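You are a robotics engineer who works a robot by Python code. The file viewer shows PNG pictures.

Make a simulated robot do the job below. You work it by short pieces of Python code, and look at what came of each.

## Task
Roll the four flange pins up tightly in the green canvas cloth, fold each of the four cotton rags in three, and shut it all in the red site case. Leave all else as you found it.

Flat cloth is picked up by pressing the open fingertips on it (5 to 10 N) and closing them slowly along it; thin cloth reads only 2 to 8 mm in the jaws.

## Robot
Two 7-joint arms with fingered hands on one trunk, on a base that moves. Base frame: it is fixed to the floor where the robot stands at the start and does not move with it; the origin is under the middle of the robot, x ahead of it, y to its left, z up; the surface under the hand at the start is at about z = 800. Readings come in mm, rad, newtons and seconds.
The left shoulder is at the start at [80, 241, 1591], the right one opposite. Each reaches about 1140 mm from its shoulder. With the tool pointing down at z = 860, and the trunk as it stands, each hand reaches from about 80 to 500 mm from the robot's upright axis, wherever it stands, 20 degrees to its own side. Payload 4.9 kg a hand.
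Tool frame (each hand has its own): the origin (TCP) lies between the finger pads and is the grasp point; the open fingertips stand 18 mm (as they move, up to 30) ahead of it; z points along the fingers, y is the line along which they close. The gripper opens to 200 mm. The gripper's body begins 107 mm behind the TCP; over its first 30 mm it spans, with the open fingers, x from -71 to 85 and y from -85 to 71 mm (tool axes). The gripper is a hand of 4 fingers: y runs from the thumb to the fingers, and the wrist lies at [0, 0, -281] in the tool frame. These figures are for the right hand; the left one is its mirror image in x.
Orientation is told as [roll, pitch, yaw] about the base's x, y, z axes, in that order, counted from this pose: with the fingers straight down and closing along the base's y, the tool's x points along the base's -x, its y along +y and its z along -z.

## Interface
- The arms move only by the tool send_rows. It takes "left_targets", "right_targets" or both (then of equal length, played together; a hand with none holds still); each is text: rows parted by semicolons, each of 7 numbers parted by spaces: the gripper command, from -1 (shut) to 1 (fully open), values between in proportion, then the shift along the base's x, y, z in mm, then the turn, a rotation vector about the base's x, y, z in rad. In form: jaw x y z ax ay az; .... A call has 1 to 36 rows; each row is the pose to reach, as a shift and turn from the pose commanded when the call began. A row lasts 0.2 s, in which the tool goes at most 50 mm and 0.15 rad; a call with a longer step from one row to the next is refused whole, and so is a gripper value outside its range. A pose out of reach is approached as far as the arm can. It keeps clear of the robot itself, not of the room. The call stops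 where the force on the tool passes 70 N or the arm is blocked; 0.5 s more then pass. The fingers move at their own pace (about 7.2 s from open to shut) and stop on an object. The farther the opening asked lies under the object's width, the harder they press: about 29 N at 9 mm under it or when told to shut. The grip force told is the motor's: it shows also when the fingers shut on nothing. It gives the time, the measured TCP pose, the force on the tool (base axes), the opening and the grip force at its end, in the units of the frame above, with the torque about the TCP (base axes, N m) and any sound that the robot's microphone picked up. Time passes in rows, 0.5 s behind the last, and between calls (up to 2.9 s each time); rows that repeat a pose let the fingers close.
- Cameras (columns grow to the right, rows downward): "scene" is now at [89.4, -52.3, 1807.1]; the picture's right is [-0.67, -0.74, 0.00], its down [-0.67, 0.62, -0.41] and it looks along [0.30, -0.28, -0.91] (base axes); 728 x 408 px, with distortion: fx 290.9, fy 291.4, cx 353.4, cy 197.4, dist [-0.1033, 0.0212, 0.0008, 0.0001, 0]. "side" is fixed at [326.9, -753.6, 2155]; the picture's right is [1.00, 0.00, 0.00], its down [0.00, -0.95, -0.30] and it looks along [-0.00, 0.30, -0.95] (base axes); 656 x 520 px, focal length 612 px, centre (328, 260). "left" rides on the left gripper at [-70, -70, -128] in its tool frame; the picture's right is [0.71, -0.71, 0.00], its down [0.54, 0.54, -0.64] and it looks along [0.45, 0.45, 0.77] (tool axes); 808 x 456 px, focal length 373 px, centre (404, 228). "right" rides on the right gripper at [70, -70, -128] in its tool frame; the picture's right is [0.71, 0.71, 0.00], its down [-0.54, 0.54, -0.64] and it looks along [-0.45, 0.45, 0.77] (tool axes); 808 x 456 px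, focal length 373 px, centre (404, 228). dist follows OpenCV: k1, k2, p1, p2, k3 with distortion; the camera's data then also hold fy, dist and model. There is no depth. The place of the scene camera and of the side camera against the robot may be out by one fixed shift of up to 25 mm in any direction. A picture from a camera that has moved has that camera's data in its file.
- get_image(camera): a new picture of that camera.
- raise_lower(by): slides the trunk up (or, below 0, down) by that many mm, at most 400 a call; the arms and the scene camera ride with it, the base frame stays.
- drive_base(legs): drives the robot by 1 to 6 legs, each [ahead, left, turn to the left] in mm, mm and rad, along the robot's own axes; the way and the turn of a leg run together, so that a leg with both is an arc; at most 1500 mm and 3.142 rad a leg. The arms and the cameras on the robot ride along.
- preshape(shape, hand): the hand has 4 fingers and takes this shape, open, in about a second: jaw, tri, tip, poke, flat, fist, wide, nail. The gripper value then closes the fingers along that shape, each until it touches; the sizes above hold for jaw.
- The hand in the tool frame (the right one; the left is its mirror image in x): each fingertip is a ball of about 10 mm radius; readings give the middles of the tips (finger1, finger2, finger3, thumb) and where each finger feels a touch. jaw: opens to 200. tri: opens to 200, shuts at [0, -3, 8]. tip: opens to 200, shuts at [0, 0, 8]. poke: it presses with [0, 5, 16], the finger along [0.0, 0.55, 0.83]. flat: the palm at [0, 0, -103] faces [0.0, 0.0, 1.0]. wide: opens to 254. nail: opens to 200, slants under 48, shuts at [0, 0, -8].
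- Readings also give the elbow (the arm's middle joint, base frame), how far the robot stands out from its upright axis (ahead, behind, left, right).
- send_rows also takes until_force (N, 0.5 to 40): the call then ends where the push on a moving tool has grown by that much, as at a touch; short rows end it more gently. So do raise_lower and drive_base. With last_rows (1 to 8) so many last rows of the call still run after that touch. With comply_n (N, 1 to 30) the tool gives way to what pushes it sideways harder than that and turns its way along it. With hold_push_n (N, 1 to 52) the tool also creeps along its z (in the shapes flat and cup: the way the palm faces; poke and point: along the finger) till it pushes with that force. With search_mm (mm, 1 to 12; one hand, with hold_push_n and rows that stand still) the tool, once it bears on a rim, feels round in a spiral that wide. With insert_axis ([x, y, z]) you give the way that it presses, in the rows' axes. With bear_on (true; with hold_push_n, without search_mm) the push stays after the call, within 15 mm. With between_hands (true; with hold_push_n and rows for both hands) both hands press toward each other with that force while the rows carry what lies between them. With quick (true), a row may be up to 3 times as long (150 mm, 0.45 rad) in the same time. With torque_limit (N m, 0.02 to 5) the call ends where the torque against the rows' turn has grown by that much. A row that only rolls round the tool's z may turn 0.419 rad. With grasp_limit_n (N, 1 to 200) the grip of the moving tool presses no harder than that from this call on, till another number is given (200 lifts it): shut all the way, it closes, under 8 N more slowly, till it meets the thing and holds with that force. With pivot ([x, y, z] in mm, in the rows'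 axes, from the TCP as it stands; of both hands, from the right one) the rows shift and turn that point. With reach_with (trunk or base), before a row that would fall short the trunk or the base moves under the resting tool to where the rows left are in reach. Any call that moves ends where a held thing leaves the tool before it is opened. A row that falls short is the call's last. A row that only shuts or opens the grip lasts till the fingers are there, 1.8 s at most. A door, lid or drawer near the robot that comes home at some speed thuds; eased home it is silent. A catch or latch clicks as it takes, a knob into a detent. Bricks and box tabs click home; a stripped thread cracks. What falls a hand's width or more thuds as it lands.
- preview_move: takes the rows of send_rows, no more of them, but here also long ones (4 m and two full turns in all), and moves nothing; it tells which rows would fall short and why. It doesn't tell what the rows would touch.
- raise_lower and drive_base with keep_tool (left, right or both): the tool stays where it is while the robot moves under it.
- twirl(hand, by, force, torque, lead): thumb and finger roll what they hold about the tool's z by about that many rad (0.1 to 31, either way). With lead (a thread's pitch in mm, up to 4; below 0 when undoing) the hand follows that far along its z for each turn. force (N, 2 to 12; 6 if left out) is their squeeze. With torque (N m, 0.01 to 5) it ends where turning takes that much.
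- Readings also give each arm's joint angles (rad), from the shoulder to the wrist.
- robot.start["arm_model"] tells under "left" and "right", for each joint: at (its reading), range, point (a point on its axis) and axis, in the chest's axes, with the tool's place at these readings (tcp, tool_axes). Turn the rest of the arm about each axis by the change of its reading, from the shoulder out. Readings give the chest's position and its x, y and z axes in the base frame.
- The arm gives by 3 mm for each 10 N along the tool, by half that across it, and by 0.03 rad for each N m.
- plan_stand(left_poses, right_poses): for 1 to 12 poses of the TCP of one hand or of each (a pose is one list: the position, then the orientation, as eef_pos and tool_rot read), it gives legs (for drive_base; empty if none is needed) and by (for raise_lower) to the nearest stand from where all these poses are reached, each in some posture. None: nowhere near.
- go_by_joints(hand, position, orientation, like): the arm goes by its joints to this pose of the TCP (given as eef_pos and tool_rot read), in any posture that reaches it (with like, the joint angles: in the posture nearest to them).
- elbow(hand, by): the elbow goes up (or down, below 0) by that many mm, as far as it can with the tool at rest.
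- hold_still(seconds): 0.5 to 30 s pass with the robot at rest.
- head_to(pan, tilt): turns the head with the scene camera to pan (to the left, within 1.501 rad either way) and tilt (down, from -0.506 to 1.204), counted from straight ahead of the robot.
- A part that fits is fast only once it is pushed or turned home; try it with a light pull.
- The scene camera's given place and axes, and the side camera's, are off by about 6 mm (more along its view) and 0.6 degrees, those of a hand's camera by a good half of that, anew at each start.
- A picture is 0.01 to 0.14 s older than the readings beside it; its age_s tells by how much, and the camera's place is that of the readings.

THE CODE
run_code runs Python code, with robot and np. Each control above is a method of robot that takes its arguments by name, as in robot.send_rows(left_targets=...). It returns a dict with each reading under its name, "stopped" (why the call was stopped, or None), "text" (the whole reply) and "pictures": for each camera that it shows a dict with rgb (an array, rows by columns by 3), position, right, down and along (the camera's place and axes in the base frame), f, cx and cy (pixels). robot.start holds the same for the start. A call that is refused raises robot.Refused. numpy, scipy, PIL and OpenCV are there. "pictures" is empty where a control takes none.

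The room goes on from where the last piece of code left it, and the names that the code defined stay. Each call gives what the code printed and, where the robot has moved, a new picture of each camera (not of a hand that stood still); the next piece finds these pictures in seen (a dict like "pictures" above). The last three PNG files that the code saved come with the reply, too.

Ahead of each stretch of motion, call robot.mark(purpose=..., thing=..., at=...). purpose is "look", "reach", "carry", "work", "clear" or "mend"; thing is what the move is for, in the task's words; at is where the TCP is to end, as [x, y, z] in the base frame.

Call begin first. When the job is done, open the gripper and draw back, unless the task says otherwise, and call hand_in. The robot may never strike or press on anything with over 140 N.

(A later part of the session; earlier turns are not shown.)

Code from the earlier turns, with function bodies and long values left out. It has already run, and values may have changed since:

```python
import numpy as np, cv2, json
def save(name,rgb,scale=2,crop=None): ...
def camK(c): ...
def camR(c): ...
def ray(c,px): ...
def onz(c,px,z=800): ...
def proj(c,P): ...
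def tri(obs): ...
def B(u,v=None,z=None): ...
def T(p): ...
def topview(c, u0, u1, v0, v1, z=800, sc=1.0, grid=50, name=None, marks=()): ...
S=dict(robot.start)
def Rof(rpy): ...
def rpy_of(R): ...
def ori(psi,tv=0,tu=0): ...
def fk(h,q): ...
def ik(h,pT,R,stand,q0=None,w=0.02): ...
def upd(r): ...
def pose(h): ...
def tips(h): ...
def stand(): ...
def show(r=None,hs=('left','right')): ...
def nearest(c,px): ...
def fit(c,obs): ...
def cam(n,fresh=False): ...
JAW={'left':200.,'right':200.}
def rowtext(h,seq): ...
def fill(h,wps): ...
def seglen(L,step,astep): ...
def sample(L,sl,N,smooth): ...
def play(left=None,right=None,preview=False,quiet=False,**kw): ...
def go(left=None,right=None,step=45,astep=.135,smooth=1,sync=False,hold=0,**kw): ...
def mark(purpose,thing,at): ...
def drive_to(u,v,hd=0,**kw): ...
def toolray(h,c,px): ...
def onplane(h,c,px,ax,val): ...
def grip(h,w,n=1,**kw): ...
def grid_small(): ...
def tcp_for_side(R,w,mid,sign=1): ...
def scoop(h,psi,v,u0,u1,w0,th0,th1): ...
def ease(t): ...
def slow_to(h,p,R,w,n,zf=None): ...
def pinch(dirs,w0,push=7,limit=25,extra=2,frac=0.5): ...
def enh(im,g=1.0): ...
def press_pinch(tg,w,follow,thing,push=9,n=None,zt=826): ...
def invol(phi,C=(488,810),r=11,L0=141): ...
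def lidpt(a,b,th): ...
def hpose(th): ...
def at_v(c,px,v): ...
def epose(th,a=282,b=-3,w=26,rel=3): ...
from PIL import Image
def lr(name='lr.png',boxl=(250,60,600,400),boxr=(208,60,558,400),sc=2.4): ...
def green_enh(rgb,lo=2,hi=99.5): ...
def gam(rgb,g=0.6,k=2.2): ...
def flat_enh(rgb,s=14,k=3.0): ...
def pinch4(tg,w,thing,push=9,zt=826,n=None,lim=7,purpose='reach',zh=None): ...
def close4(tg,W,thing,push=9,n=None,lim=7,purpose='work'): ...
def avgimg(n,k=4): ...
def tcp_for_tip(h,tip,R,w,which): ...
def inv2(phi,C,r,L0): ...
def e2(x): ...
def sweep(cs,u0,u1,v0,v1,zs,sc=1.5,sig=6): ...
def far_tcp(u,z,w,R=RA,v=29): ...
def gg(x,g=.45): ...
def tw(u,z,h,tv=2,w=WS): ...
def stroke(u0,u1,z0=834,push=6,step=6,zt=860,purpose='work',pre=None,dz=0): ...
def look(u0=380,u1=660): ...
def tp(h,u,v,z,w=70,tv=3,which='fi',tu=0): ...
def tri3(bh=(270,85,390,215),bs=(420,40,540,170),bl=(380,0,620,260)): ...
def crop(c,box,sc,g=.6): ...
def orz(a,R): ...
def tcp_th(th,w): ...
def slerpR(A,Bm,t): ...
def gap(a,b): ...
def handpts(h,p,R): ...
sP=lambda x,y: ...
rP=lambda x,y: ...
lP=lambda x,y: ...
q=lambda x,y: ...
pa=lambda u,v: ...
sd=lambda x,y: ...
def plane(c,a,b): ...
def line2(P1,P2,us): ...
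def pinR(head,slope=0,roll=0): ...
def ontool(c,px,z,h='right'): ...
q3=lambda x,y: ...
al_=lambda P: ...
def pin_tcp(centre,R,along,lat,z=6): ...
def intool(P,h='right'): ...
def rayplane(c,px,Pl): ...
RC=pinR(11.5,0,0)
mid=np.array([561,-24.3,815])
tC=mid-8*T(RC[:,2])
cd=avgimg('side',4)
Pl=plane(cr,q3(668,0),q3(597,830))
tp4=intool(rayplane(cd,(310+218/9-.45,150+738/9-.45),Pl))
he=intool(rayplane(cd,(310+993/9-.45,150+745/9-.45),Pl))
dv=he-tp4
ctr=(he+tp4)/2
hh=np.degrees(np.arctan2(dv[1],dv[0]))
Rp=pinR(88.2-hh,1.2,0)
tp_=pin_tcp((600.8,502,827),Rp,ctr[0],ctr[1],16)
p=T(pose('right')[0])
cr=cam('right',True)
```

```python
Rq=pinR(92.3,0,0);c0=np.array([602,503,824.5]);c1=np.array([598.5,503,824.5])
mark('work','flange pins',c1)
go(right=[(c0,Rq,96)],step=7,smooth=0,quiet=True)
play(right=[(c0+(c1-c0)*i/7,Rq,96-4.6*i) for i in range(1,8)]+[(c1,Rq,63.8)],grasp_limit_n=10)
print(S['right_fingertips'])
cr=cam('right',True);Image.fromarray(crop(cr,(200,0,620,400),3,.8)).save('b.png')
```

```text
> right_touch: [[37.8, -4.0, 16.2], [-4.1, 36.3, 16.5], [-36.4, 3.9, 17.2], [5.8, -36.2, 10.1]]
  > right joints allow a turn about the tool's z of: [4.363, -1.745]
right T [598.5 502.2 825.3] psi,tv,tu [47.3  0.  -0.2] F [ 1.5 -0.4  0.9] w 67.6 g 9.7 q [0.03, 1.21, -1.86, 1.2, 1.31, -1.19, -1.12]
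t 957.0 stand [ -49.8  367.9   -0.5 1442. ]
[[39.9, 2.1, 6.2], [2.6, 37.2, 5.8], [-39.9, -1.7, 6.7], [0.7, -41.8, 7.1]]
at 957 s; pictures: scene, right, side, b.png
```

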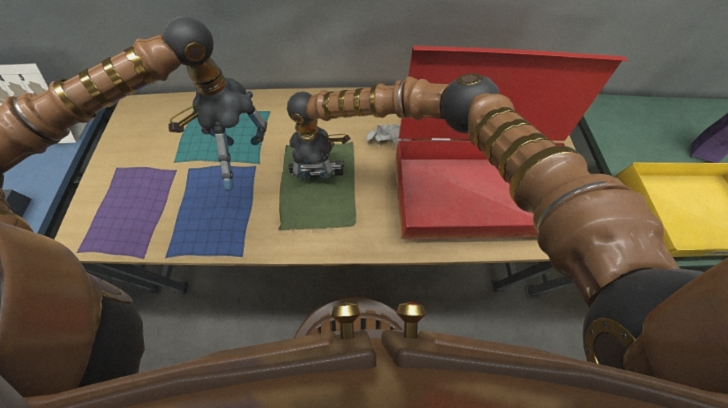

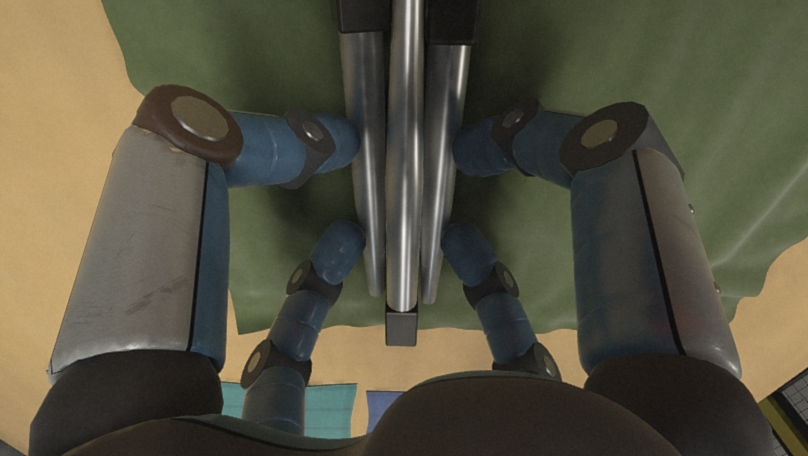

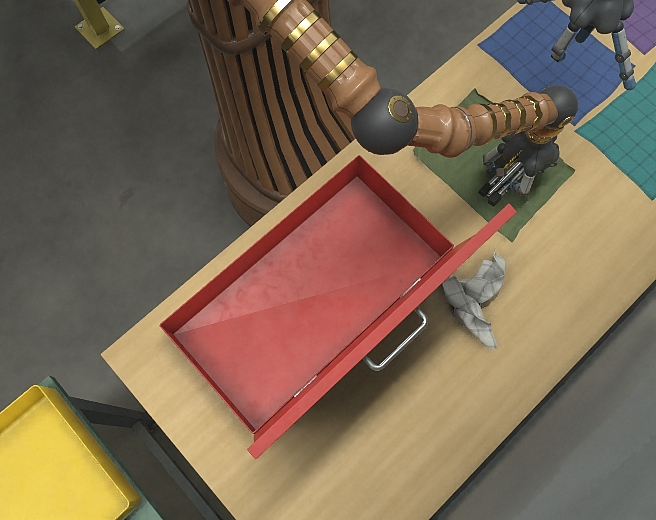

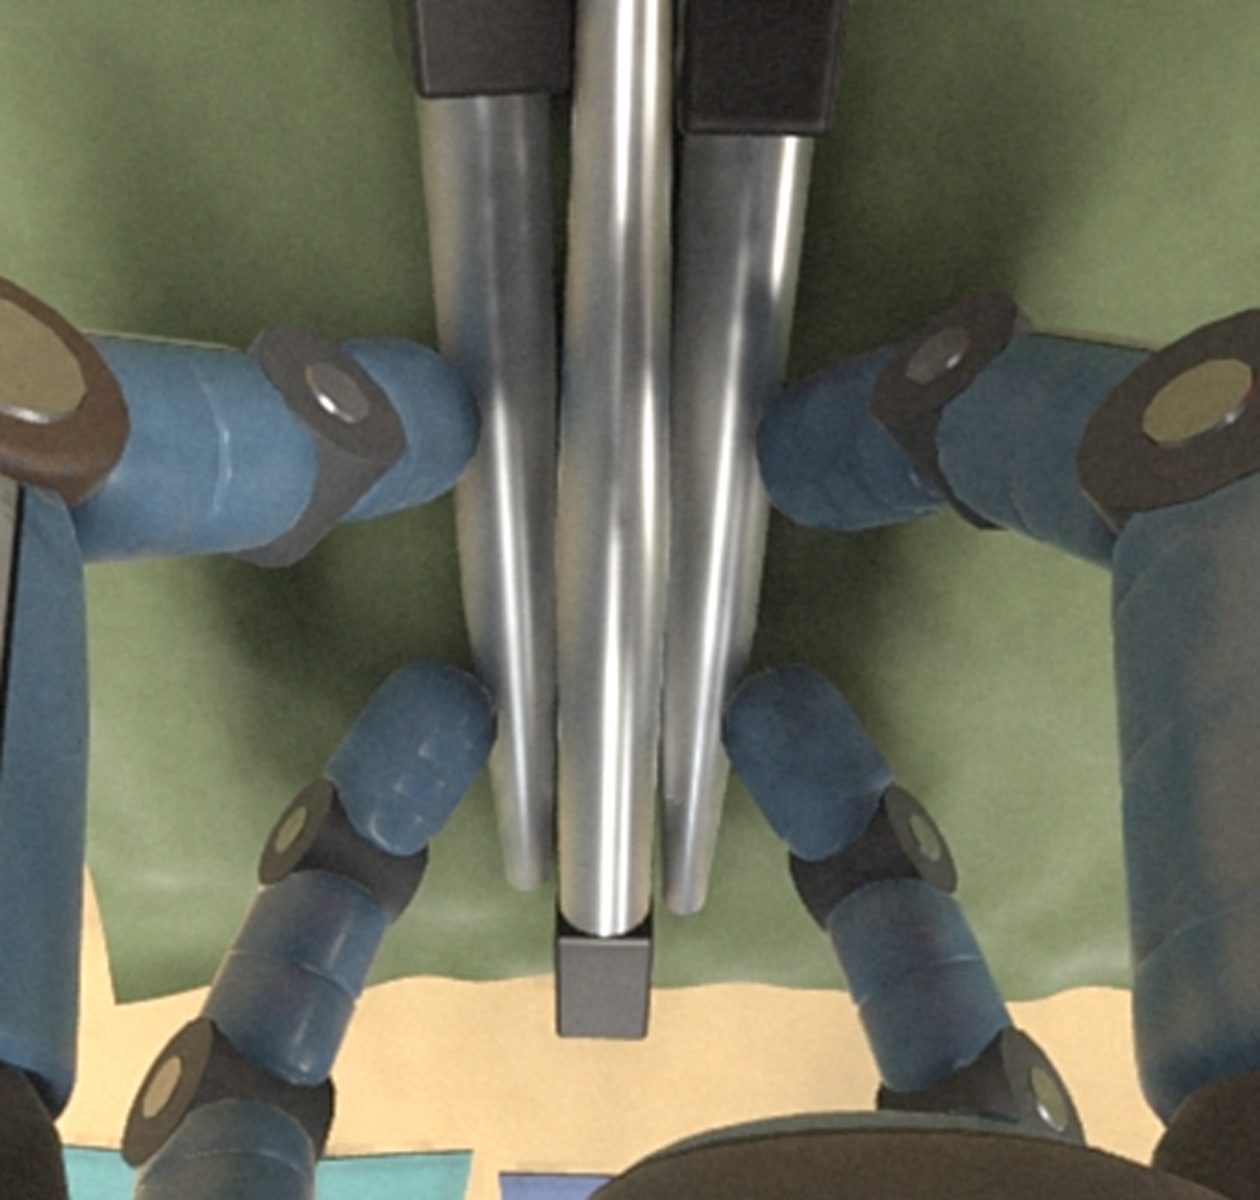

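```python
mark('clear','flange pins',(590,330,1000))
p=T(pose('right')[0])
play(right=[(p,Rq,73),(p,Rq,79),(p+[0,0,6],Rq,84),(p+[0,0,25],Rq,89),(p+[0,0,55],Rq,94)],quiet=True)
go(right=[((570,420,970),ori(30),120),((520,270,1010),ori(0),150)],quiet=True)
upd(robot.preshape(shape='tip',hand='right'));JAW['right']=200
mark('reach','green canvas cloth',(520,395,1010))
drive_to(-45,494,0)
cs=avgimg('scene',4);cd=avgimg('side',4)
Image.fromarray(np.hstack([gg(topview(c,350,750,330,660,z=803,sc=2.8),.7) for c in (cs,cd)])).save('a.png')
```

```text
left T [ 522.9  789.4 1079.7] psi,tv,tu [-179.4   -0.    -0.6] F [-0.8 -0.8  0.9] w 44.1 g 0.1 q [1.14, 1.36, -1.62, 2.12, 1.36, -1.63, -0.58]
right T [ 525.9  398.  1010.2] psi,tv,tu [ 0.6  0.1 -0. ] F [ 0.7 -1.1 -1.3] w 199.5 g 0.1 q [0.68, 1.41, -1.81, 2.02, 1.32, -1.43, -0.2]
t 964.3 stand [ -44.4  486.7   -0.1 1442.1]
at 964 s; pictures: scene, right, left, side, a.png
```

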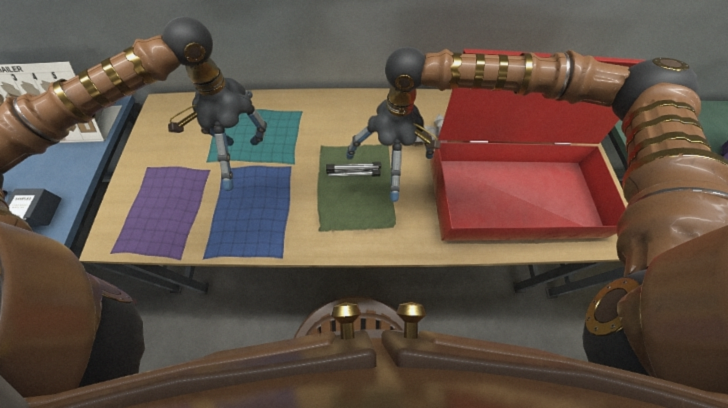

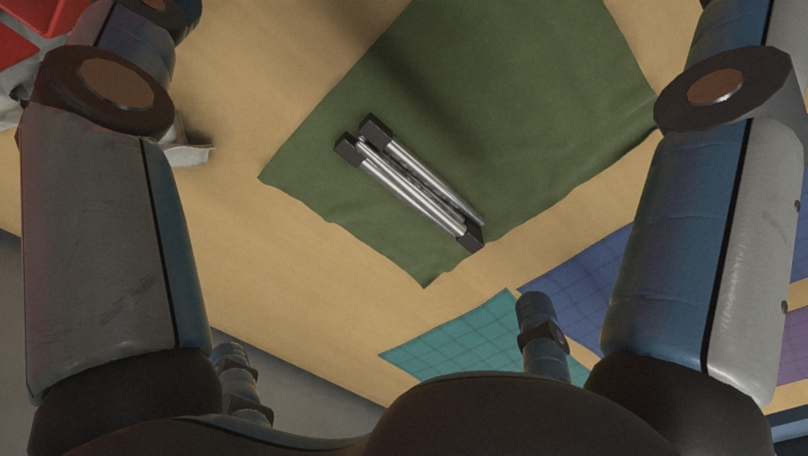

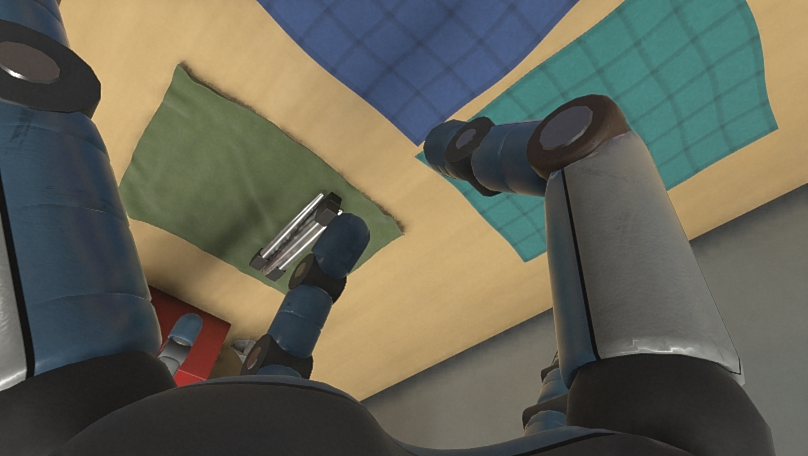

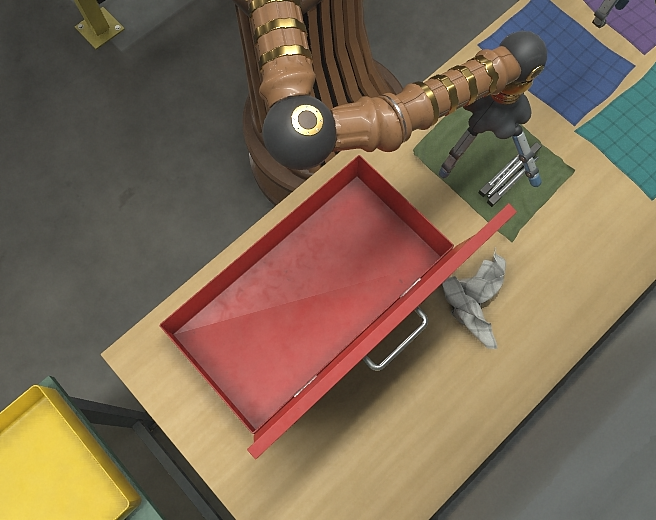

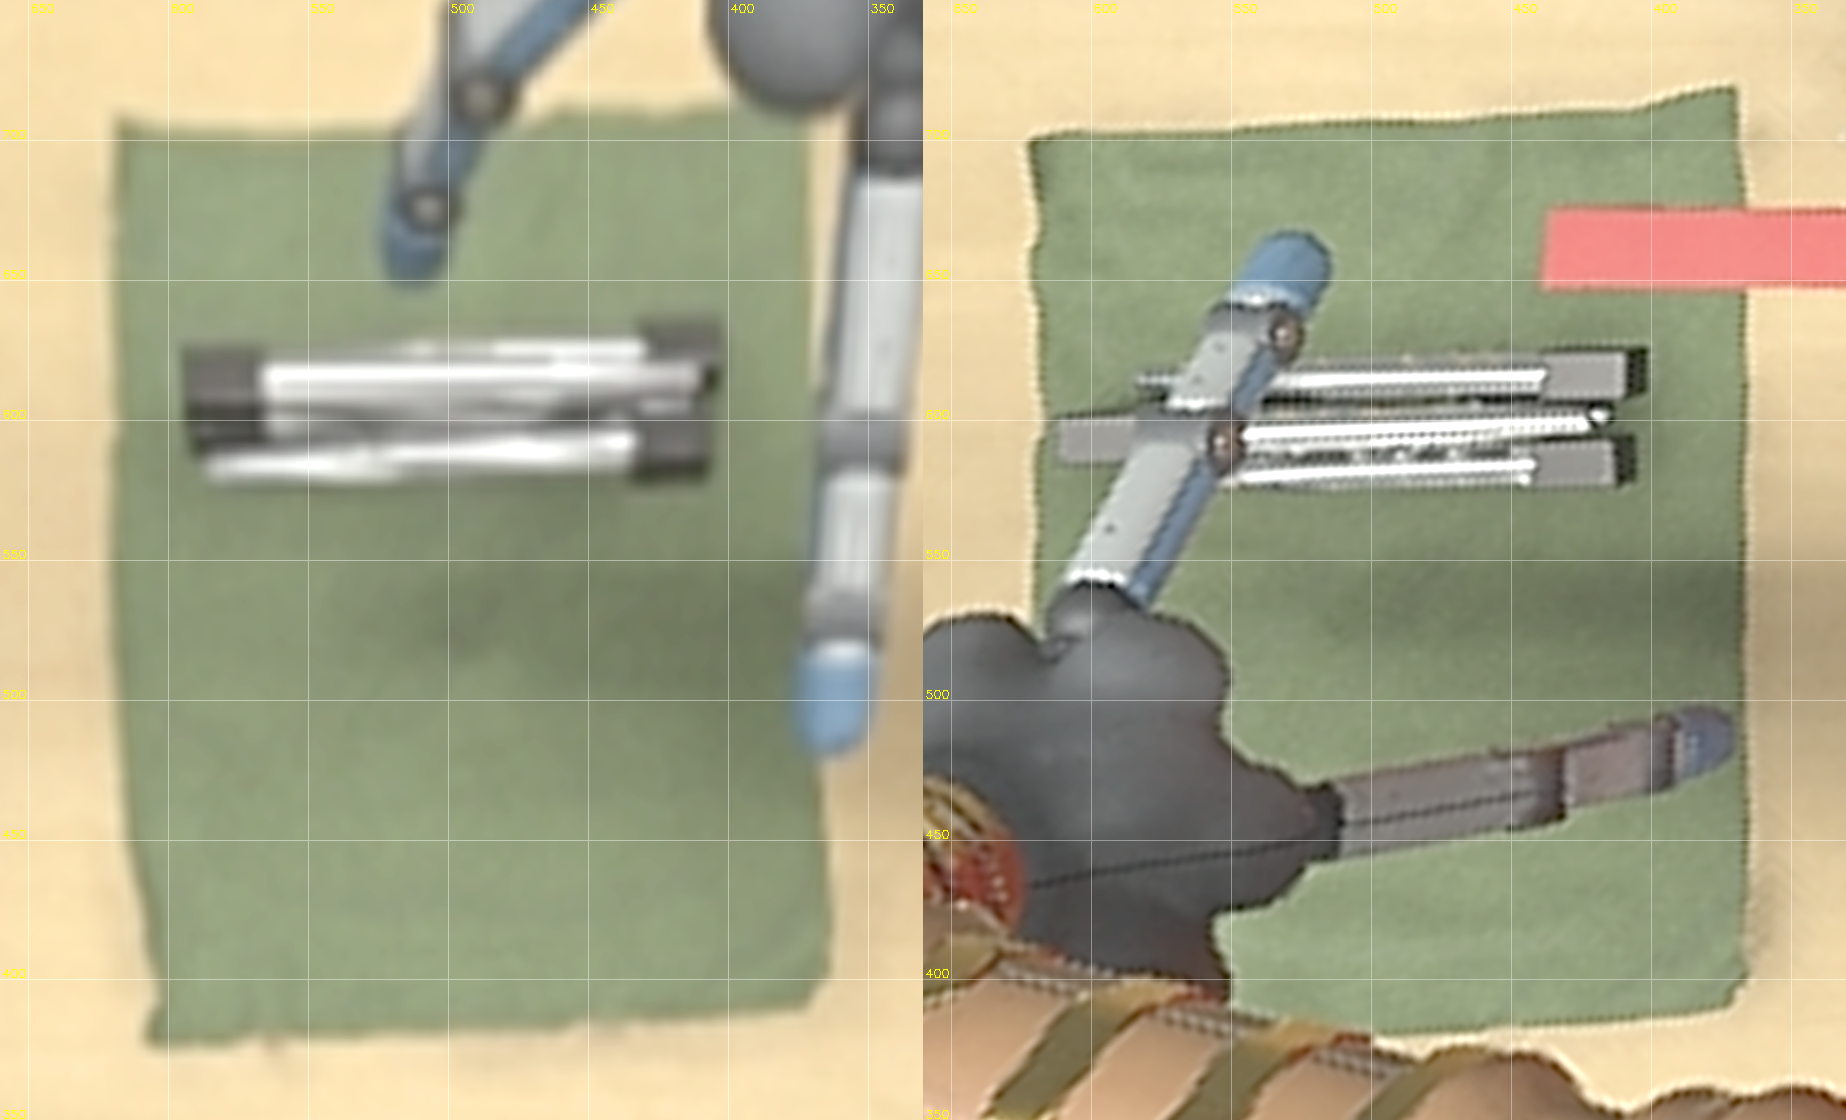

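```python
RRp=ori(27);RLp=ori(-203)
cR=np.array([693.5,403.5]);cL=np.array([678.7,582.7]);W=38
mark('reach','green canvas cloth',(*cR,826))
n=30;pr=T(pose('right')[0]);pl=T(pose('left')[0]);sr=[];sl=[]
for i in range(1,n+1):
    t=i/n;s=t*t*(3-2*t);sl_=np.clip((t-.15)/.85,0,1);sl_=sl_*sl_*(3-2*sl_)
    sr.append((np.r_[pr[:2]+(cR-pr[:2])*min(1,s*1.25),pr[2]+(868-pr[2])*s**1.6],ori(27*s),max(W,200-5.7*i)))
    sl.append((np.r_[pl[0]+(cL[0]-pl[0])*min(1,s*1.25),pl[1]+(cL[1]-pl[1])*sl_,pl[2]+(868-pl[2])*s**1.3],ori(-180-23*s),W))
play(left=sl,right=sr)
cl=cam('left',True);cr=cam('right',True)
Image.fromarray(np.hstack([gg(topview(cl,560,760,500,680,z=803,sc=4.5,grid=20,marks=[(691,609),(666.4,556.4)]),.8),gg(topview(cr,560,760,310,490,z=803,sc=4.5,grid=20,marks=[(706.5,377.5),(680.4,429.4)]),.8)])).save('a.png')
print(tips('left'),tips('right'))
```

```text
> left joints allow a turn about the tool's z of: [1.92, -4.363]
  > right joints allow a turn about the tool's z of: [4.538, -1.92]
left T [678.7 581.5 868.1] psi,tv,tu [157.   -0.1   0.3] F [-2.5  0.3  0.1] w 38.4 g 0.2 q [0.49, 1.16, -1.72, 1.38, 1.17, -1.36, -1.01]
right T [692.8 402.8 867.9] psi,tv,tu [26.9 -0.2  0.1] F [ 0.3 -0.4  0. ] w 36.8 g 0.0 q [0.44, 1.27, -1.86, 1.33, 1.33, -1.23, -1.06]
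t 971.4 stand [ -44.4  486.4   -0.1 1441.9]
[[546.2 638.1 878.5]
 [667.2 554.6 860.6]
 [813.7 524.1 880.7]
 [689.8 608.  859.9]] [[563.8 336.8 879.7]
 [680.8 428.  860.2]
 [821.6 468.7 880.7]
 [705.6 376.7 859.2]]
at 971 s; pictures: scene, right, left, side, a.png
```

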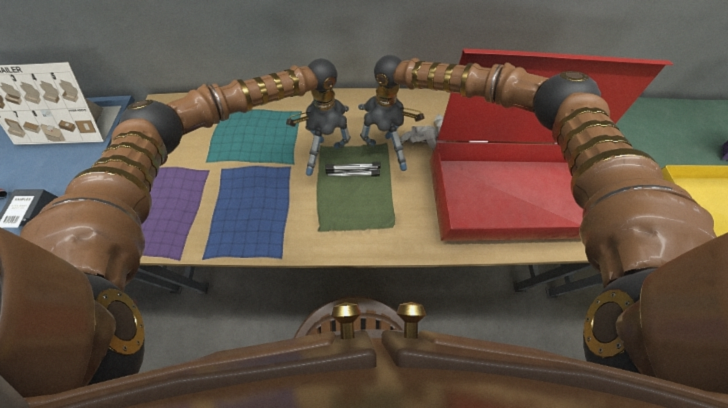

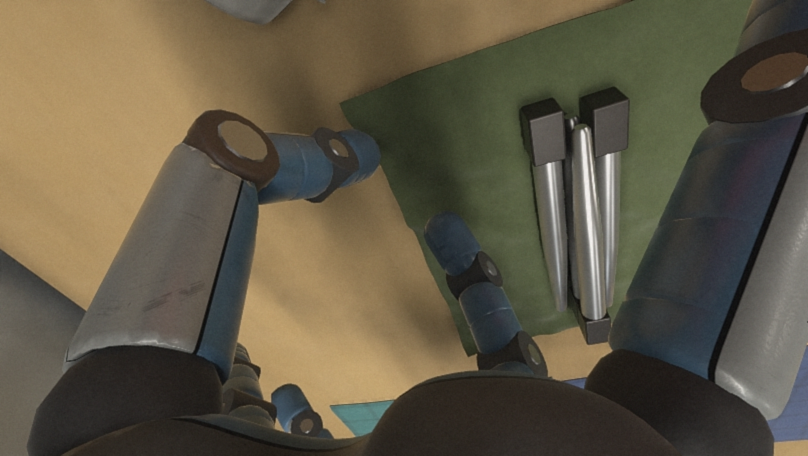

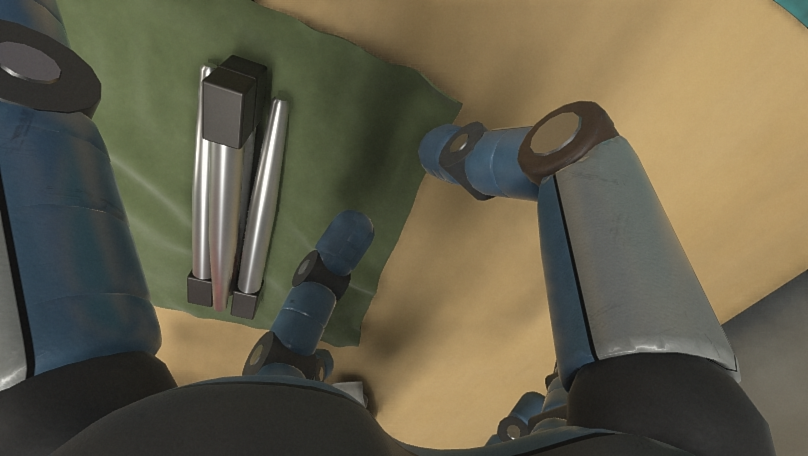

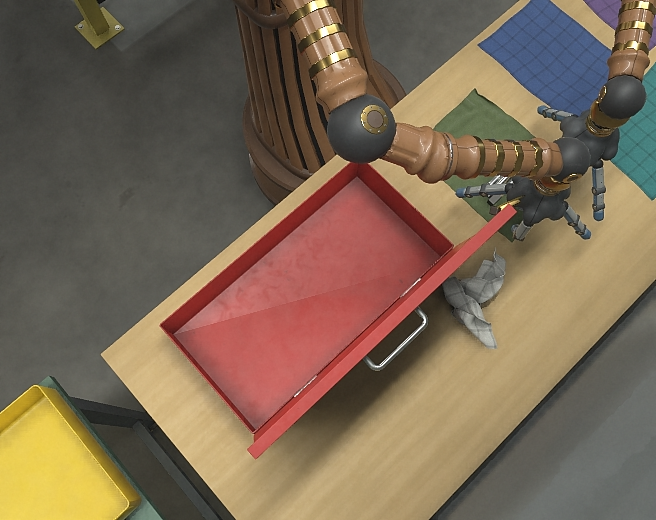

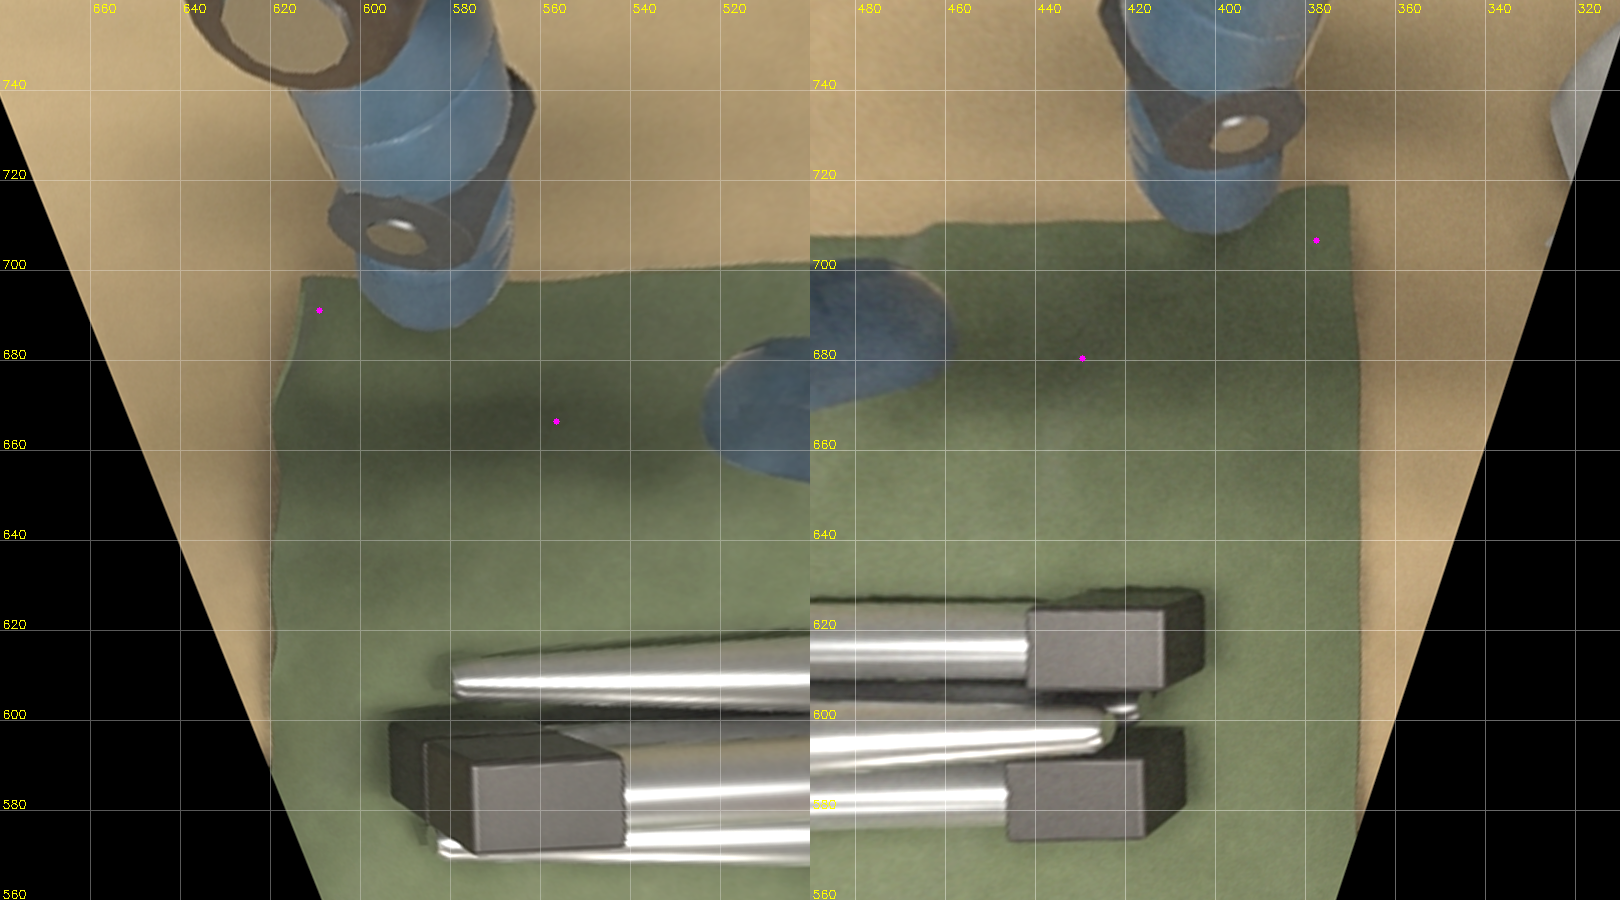

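```python
print(T(pose('left')[0]).round(1),T(pose('right')[0]).round(1))
cL=np.array([677.,581.]);cR=np.array([693.5,404.])
dR=np.array([-np.sin(np.radians(27)),np.cos(np.radians(27))]);dL_=np.array([-np.sin(np.radians(23)),-np.cos(np.radians(23))])
press_pinch({'left':(cL,RLp,dL_),'right':(cR,RRp,dR)},W,17,'green canvas cloth')
pl=T(pose('left')[0]);pr=T(pose('right')[0])
go(left=[(pl+[-4,0,22],RLp,0)],right=[(pr+[-4,0,22],RRp,0)],step=8,sync=True)
lr('a.png')
```

```text
[678.7 581.5 868.1] [692.8 402.8 867.9]
{'left': (np.float64(819.4), np.float64(9.1)), 'right': (np.float64(819.2), np.float64(9.4))}
  > left_mean force: [1.86, 3.31, 9.69]
  > right_mean force: [-0.56, -0.98, 7.97]
  > left joints allow a turn about the tool's z of: [1.92, -4.363]
  > right joints allow a turn about the tool's z of: [4.363, -1.92]
left T [672.  566.8 820.7] psi,tv,tu [157.1   0.2   0.1] F [-1.6  3.6  8.8] w 0.0 g 6.9 q [0.44, 1.1, -1.74, 1.29, 1.14, -1.3, -1.02]
right T [687.  417.7 818.8] psi,tv,tu [26.9 -0.2 -0.2] F [ 0.1 -1.1  7.7] w 3.8 g 6.4 q [0.38, 1.2, -1.86, 1.23, 1.28, -1.18, -1.08]
t 977.1 stand [ -44.4  486.5   -0.1 1442.6]
left [[-125.8, -0.8, 2.4], [0.8, 9.2, 9.5], [122.4, 0.3, 3.7], [0.7, -9.3, 9.7]]
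right [[122.8, 0.5, 4.1], [0.1, 12.5, 6.6], [-122.5, -0.1, 3.6], [0.1, -6.8, 7.0]]
  > left joints allow a turn about the tool's z of: [1.92, -4.363]
  > right joints allow a turn about the tool's z of: [4.363, -1.92]
left T [666.8 565.3 838.9] psi,tv,tu [157.    0.3  -0. ] F [-2.1  0.8  0.6] w 0.0 g 6.5 q [0.47, 1.11, -1.73, 1.35, 1.14, -1.33, -1.0]
right T [681.9 418.4 836. ] psi,tv,tu [26.9  0.  -0. ] F [ 0.7  0.7 -1.8] w 3.6 g 7.1 q [0.41, 1.21, -1.85, 1.29, 1.28, -1.21, -1.05]
t 978.6 stand [ -44.5  486.4   -0.1 1442.6]
at 980 s; pictures: scene, right, left, side, a.png
```

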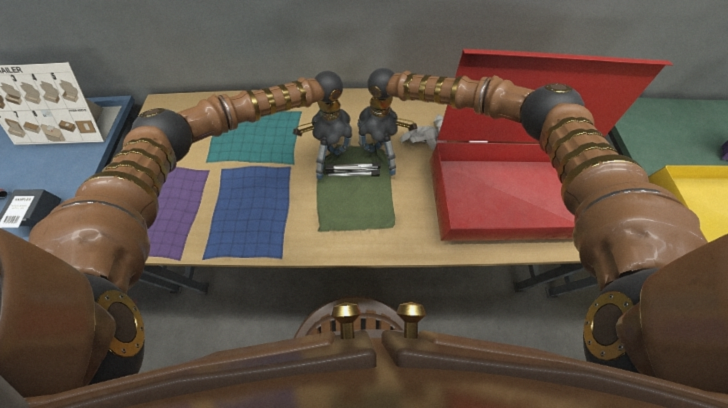

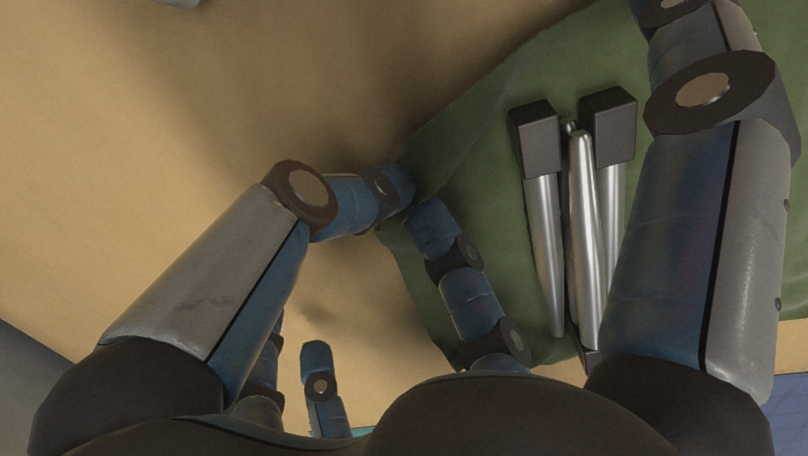

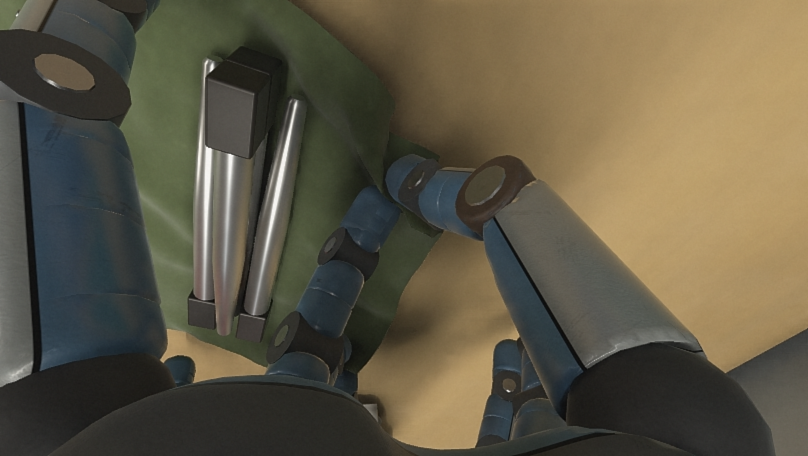

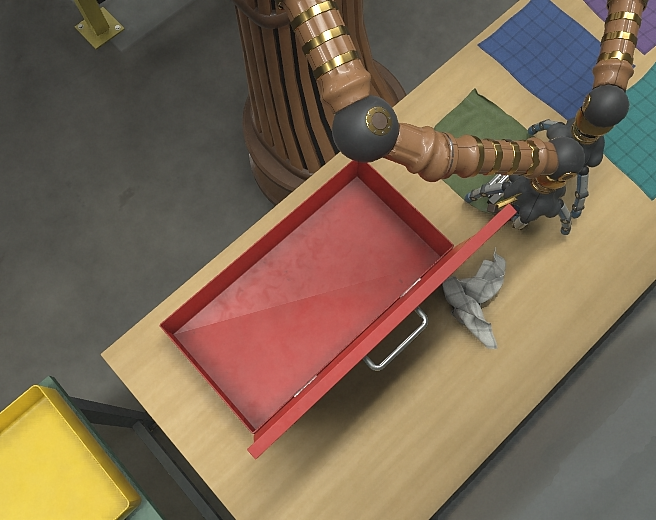

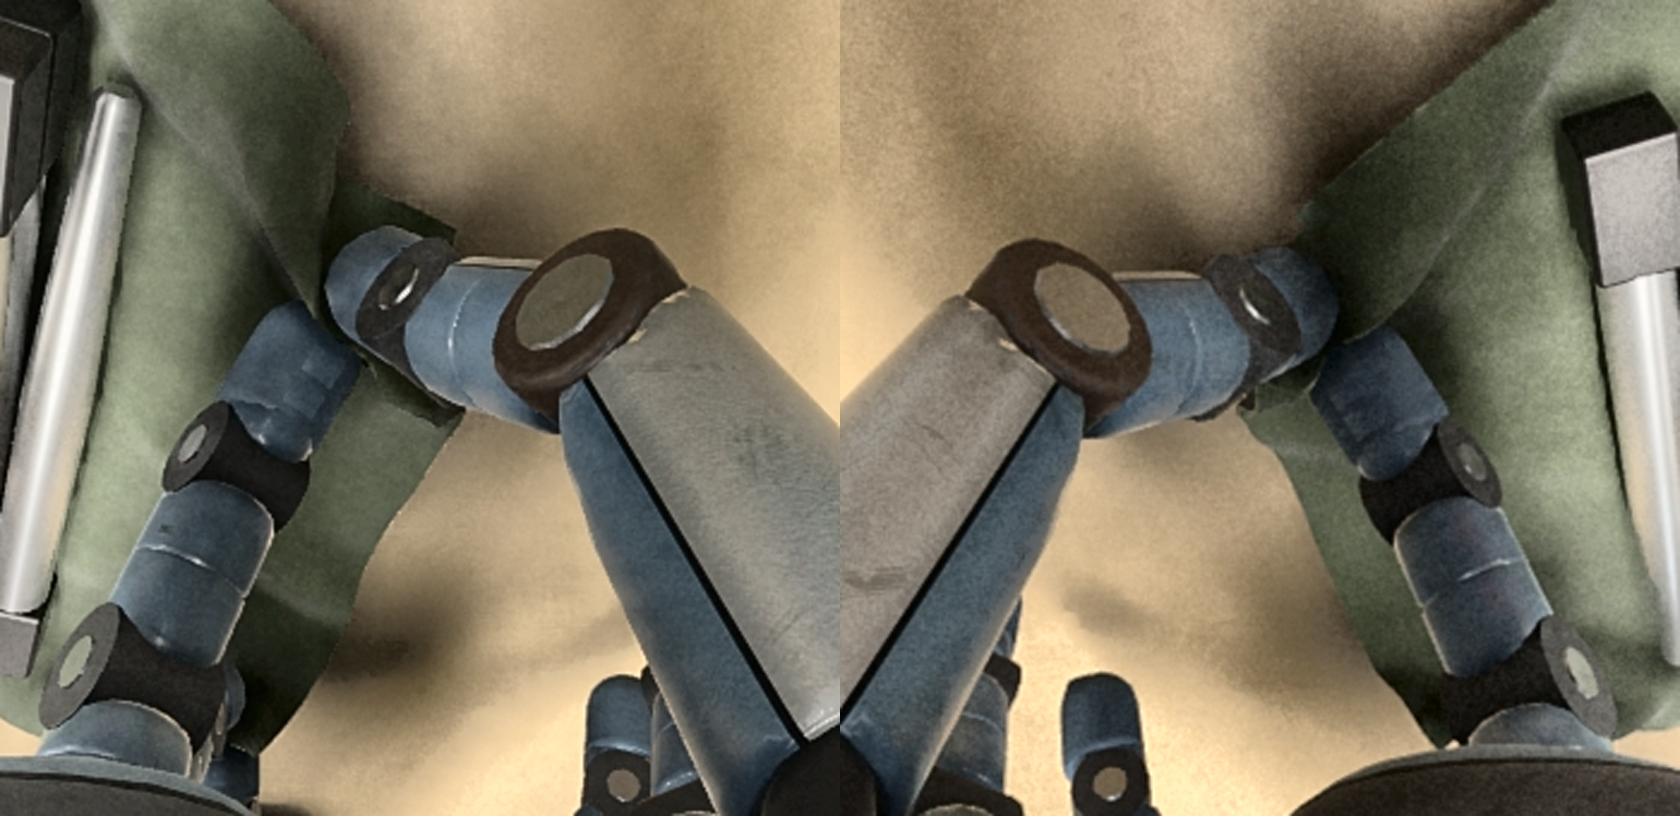

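```python
mark('work','green canvas cloth',(590,418,853))
wr=[((671,418,856),RRp,0),((648,418,870),RRp,0),((627,418,874),RRp,0),((605,418,868),RRp,0)]
wl=[((656,566,856),RLp,0),((635,566,870),RLp,0),((614,566,875),RLp,0),((594,566,872),RLp,0)]
go(left=wl,right=wr,step=10,sync=True)
lr('a.png',boxl=(200,20,600,400),boxr=(208,20,608,400),sc=2.3)
```

```text
> left joints allow a turn about the tool's z of: [2.269, -4.363]
  > right joints allow a turn about the tool's z of: [4.538, -2.094]
left T [593.6 566.2 872. ] psi,tv,tu [157.   -0.2  -0.1] F [-1.4  0.2 -0.9] w 0.0 g 7.4 q [0.6, 1.12, -1.79, 1.66, 1.09, -1.41, -0.83]
right T [605.  418.4 867.4] psi,tv,tu [27.4  0.3  0. ] F [ 0.1  0.5 -1.6] w 3.6 g 7.5 q [0.52, 1.25, -1.9, 1.6, 1.22, -1.27, -0.86]
t 982.9 stand [ -44.4  486.4   -0.1 1442. ]
at 984 s; pictures: scene, right, left, side, a.png
```

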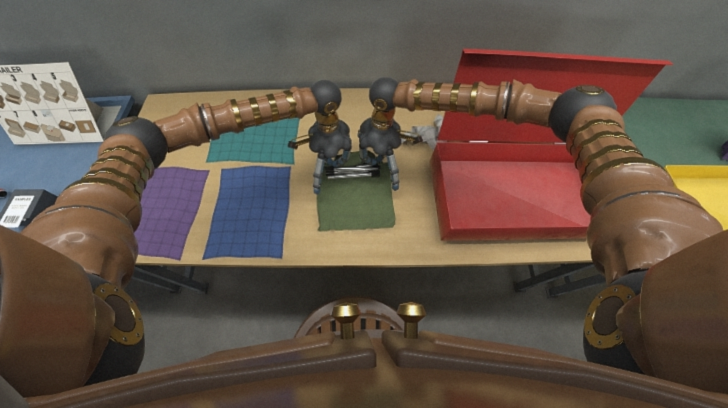

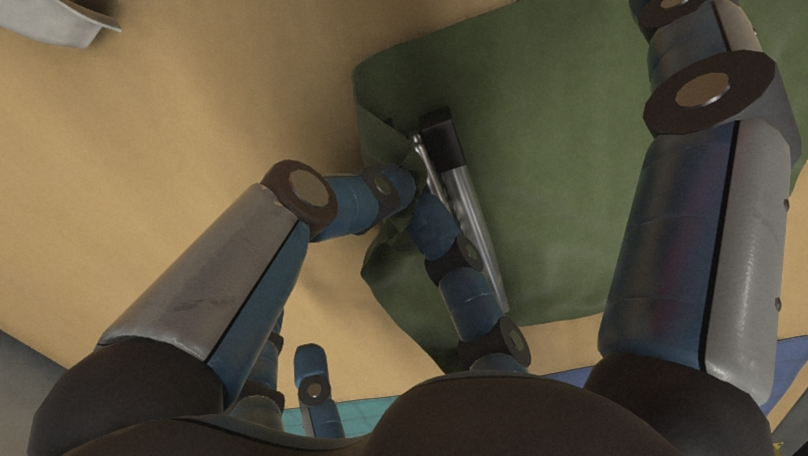

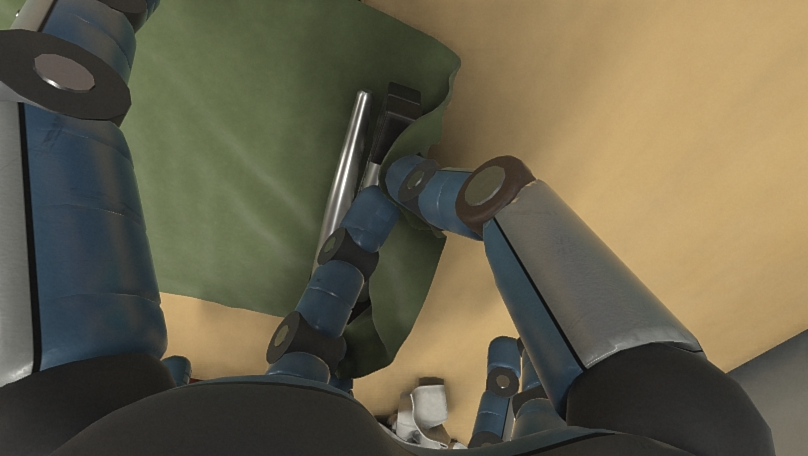

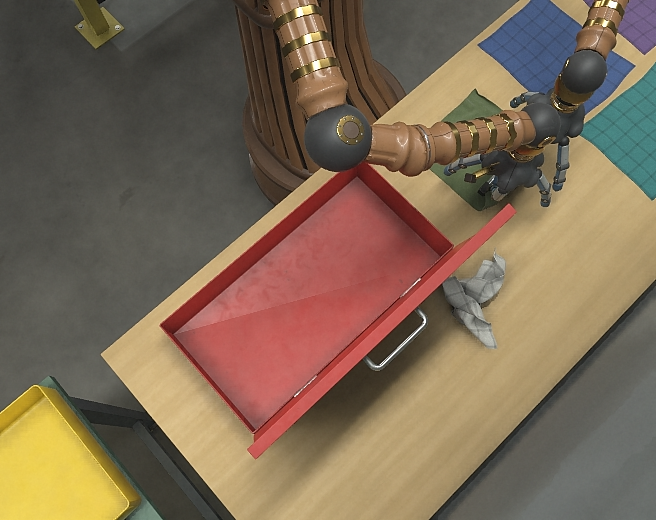

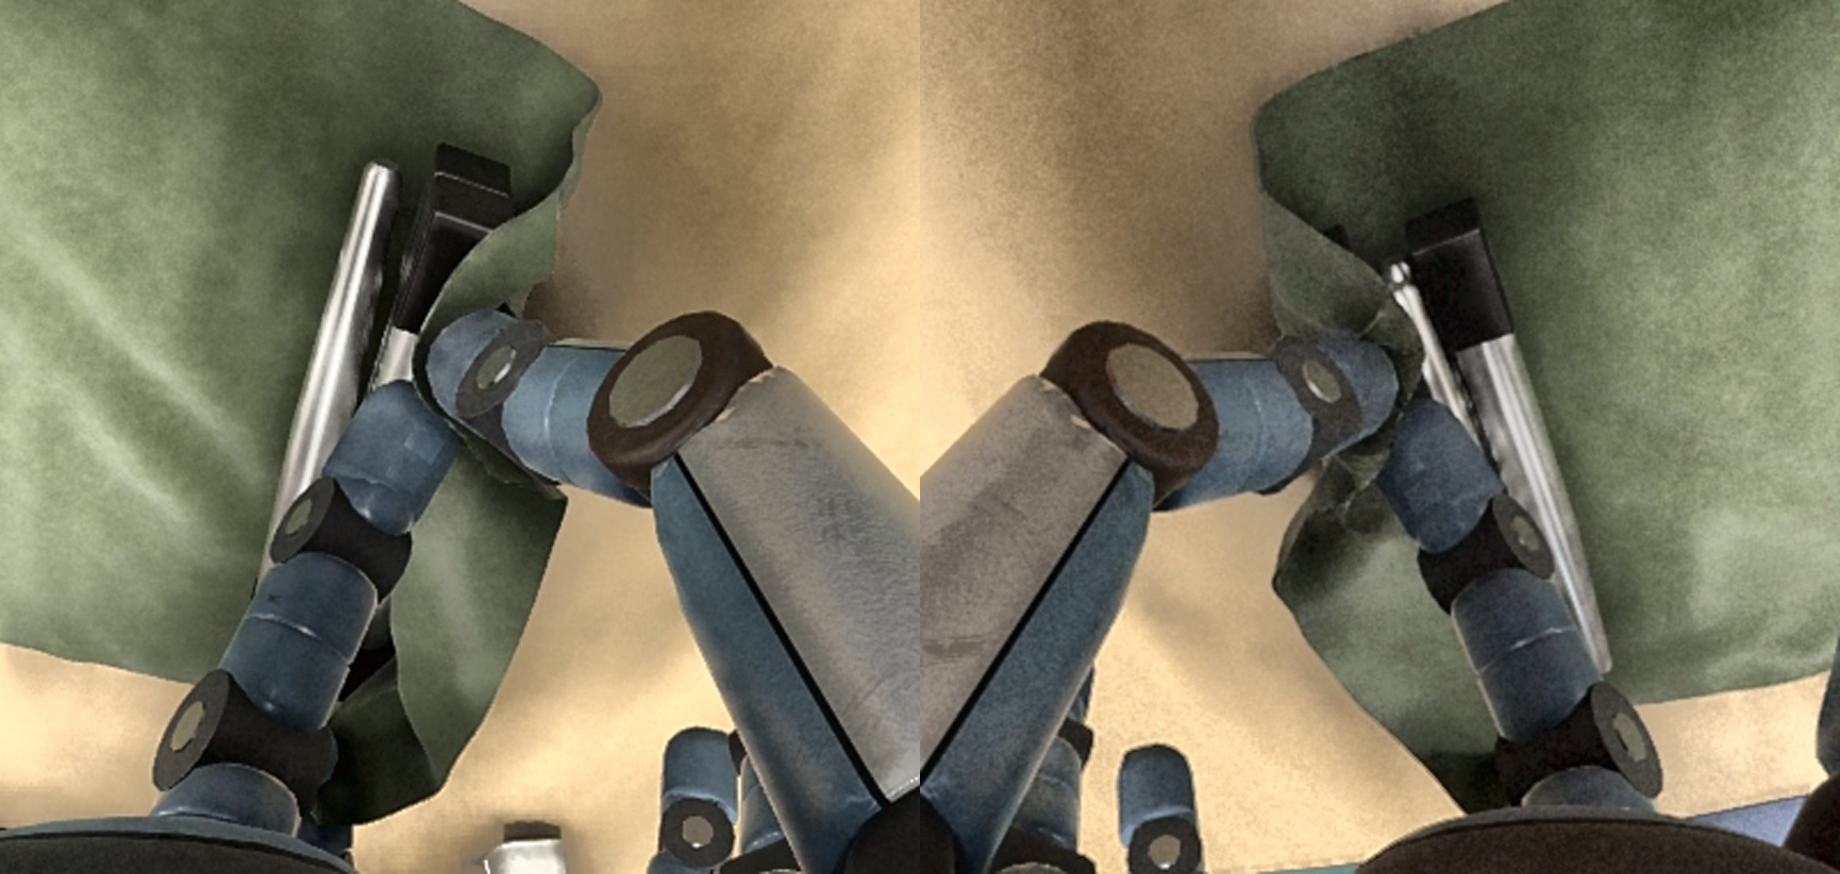

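```python
mark('work','green canvas cloth',(574,415,846))
wr=[((588,417,857),RRp,0),((574,415,846),RRp,0)]
wl=[((580,567,865),RLp,0),((566,569,852),RLp,0)]
go(left=wl,right=wr,step=7,sync=True,hold=2)
lr('a.png',boxl=(200,20,600,400),boxr=(208,20,608,400),sc=2.3)
```

```text
> left_mean force: [0.4, -0.1, 12.13]
  > right_mean force: [1.76, -1.18, 0.01]
  > left joints allow a turn about the tool's z of: [2.269, -4.363]
  > right joints allow a turn about the tool's z of: [4.538, -2.269]
left T [567.7 568.7 857.3] psi,tv,tu [157.   -0.5   0.1] F [ 0.4  0.3 12.3] w 0.0 g 6.5 q [0.63, 1.1, -1.84, 1.71, 1.05, -1.4, -0.78]
right T [573.8 414.8 846.2] psi,tv,tu [26.9  0.  -0. ] F [ 2.   0.7 -0.1] w 3.6 g 6.7 q [0.56, 1.22, -1.95, 1.66, 1.16, -1.25, -0.8]
t 986.6 stand [ -44.4  486.4   -0.1 1442.6]
at 988 s; pictures: scene, right, left, side, a.png
```

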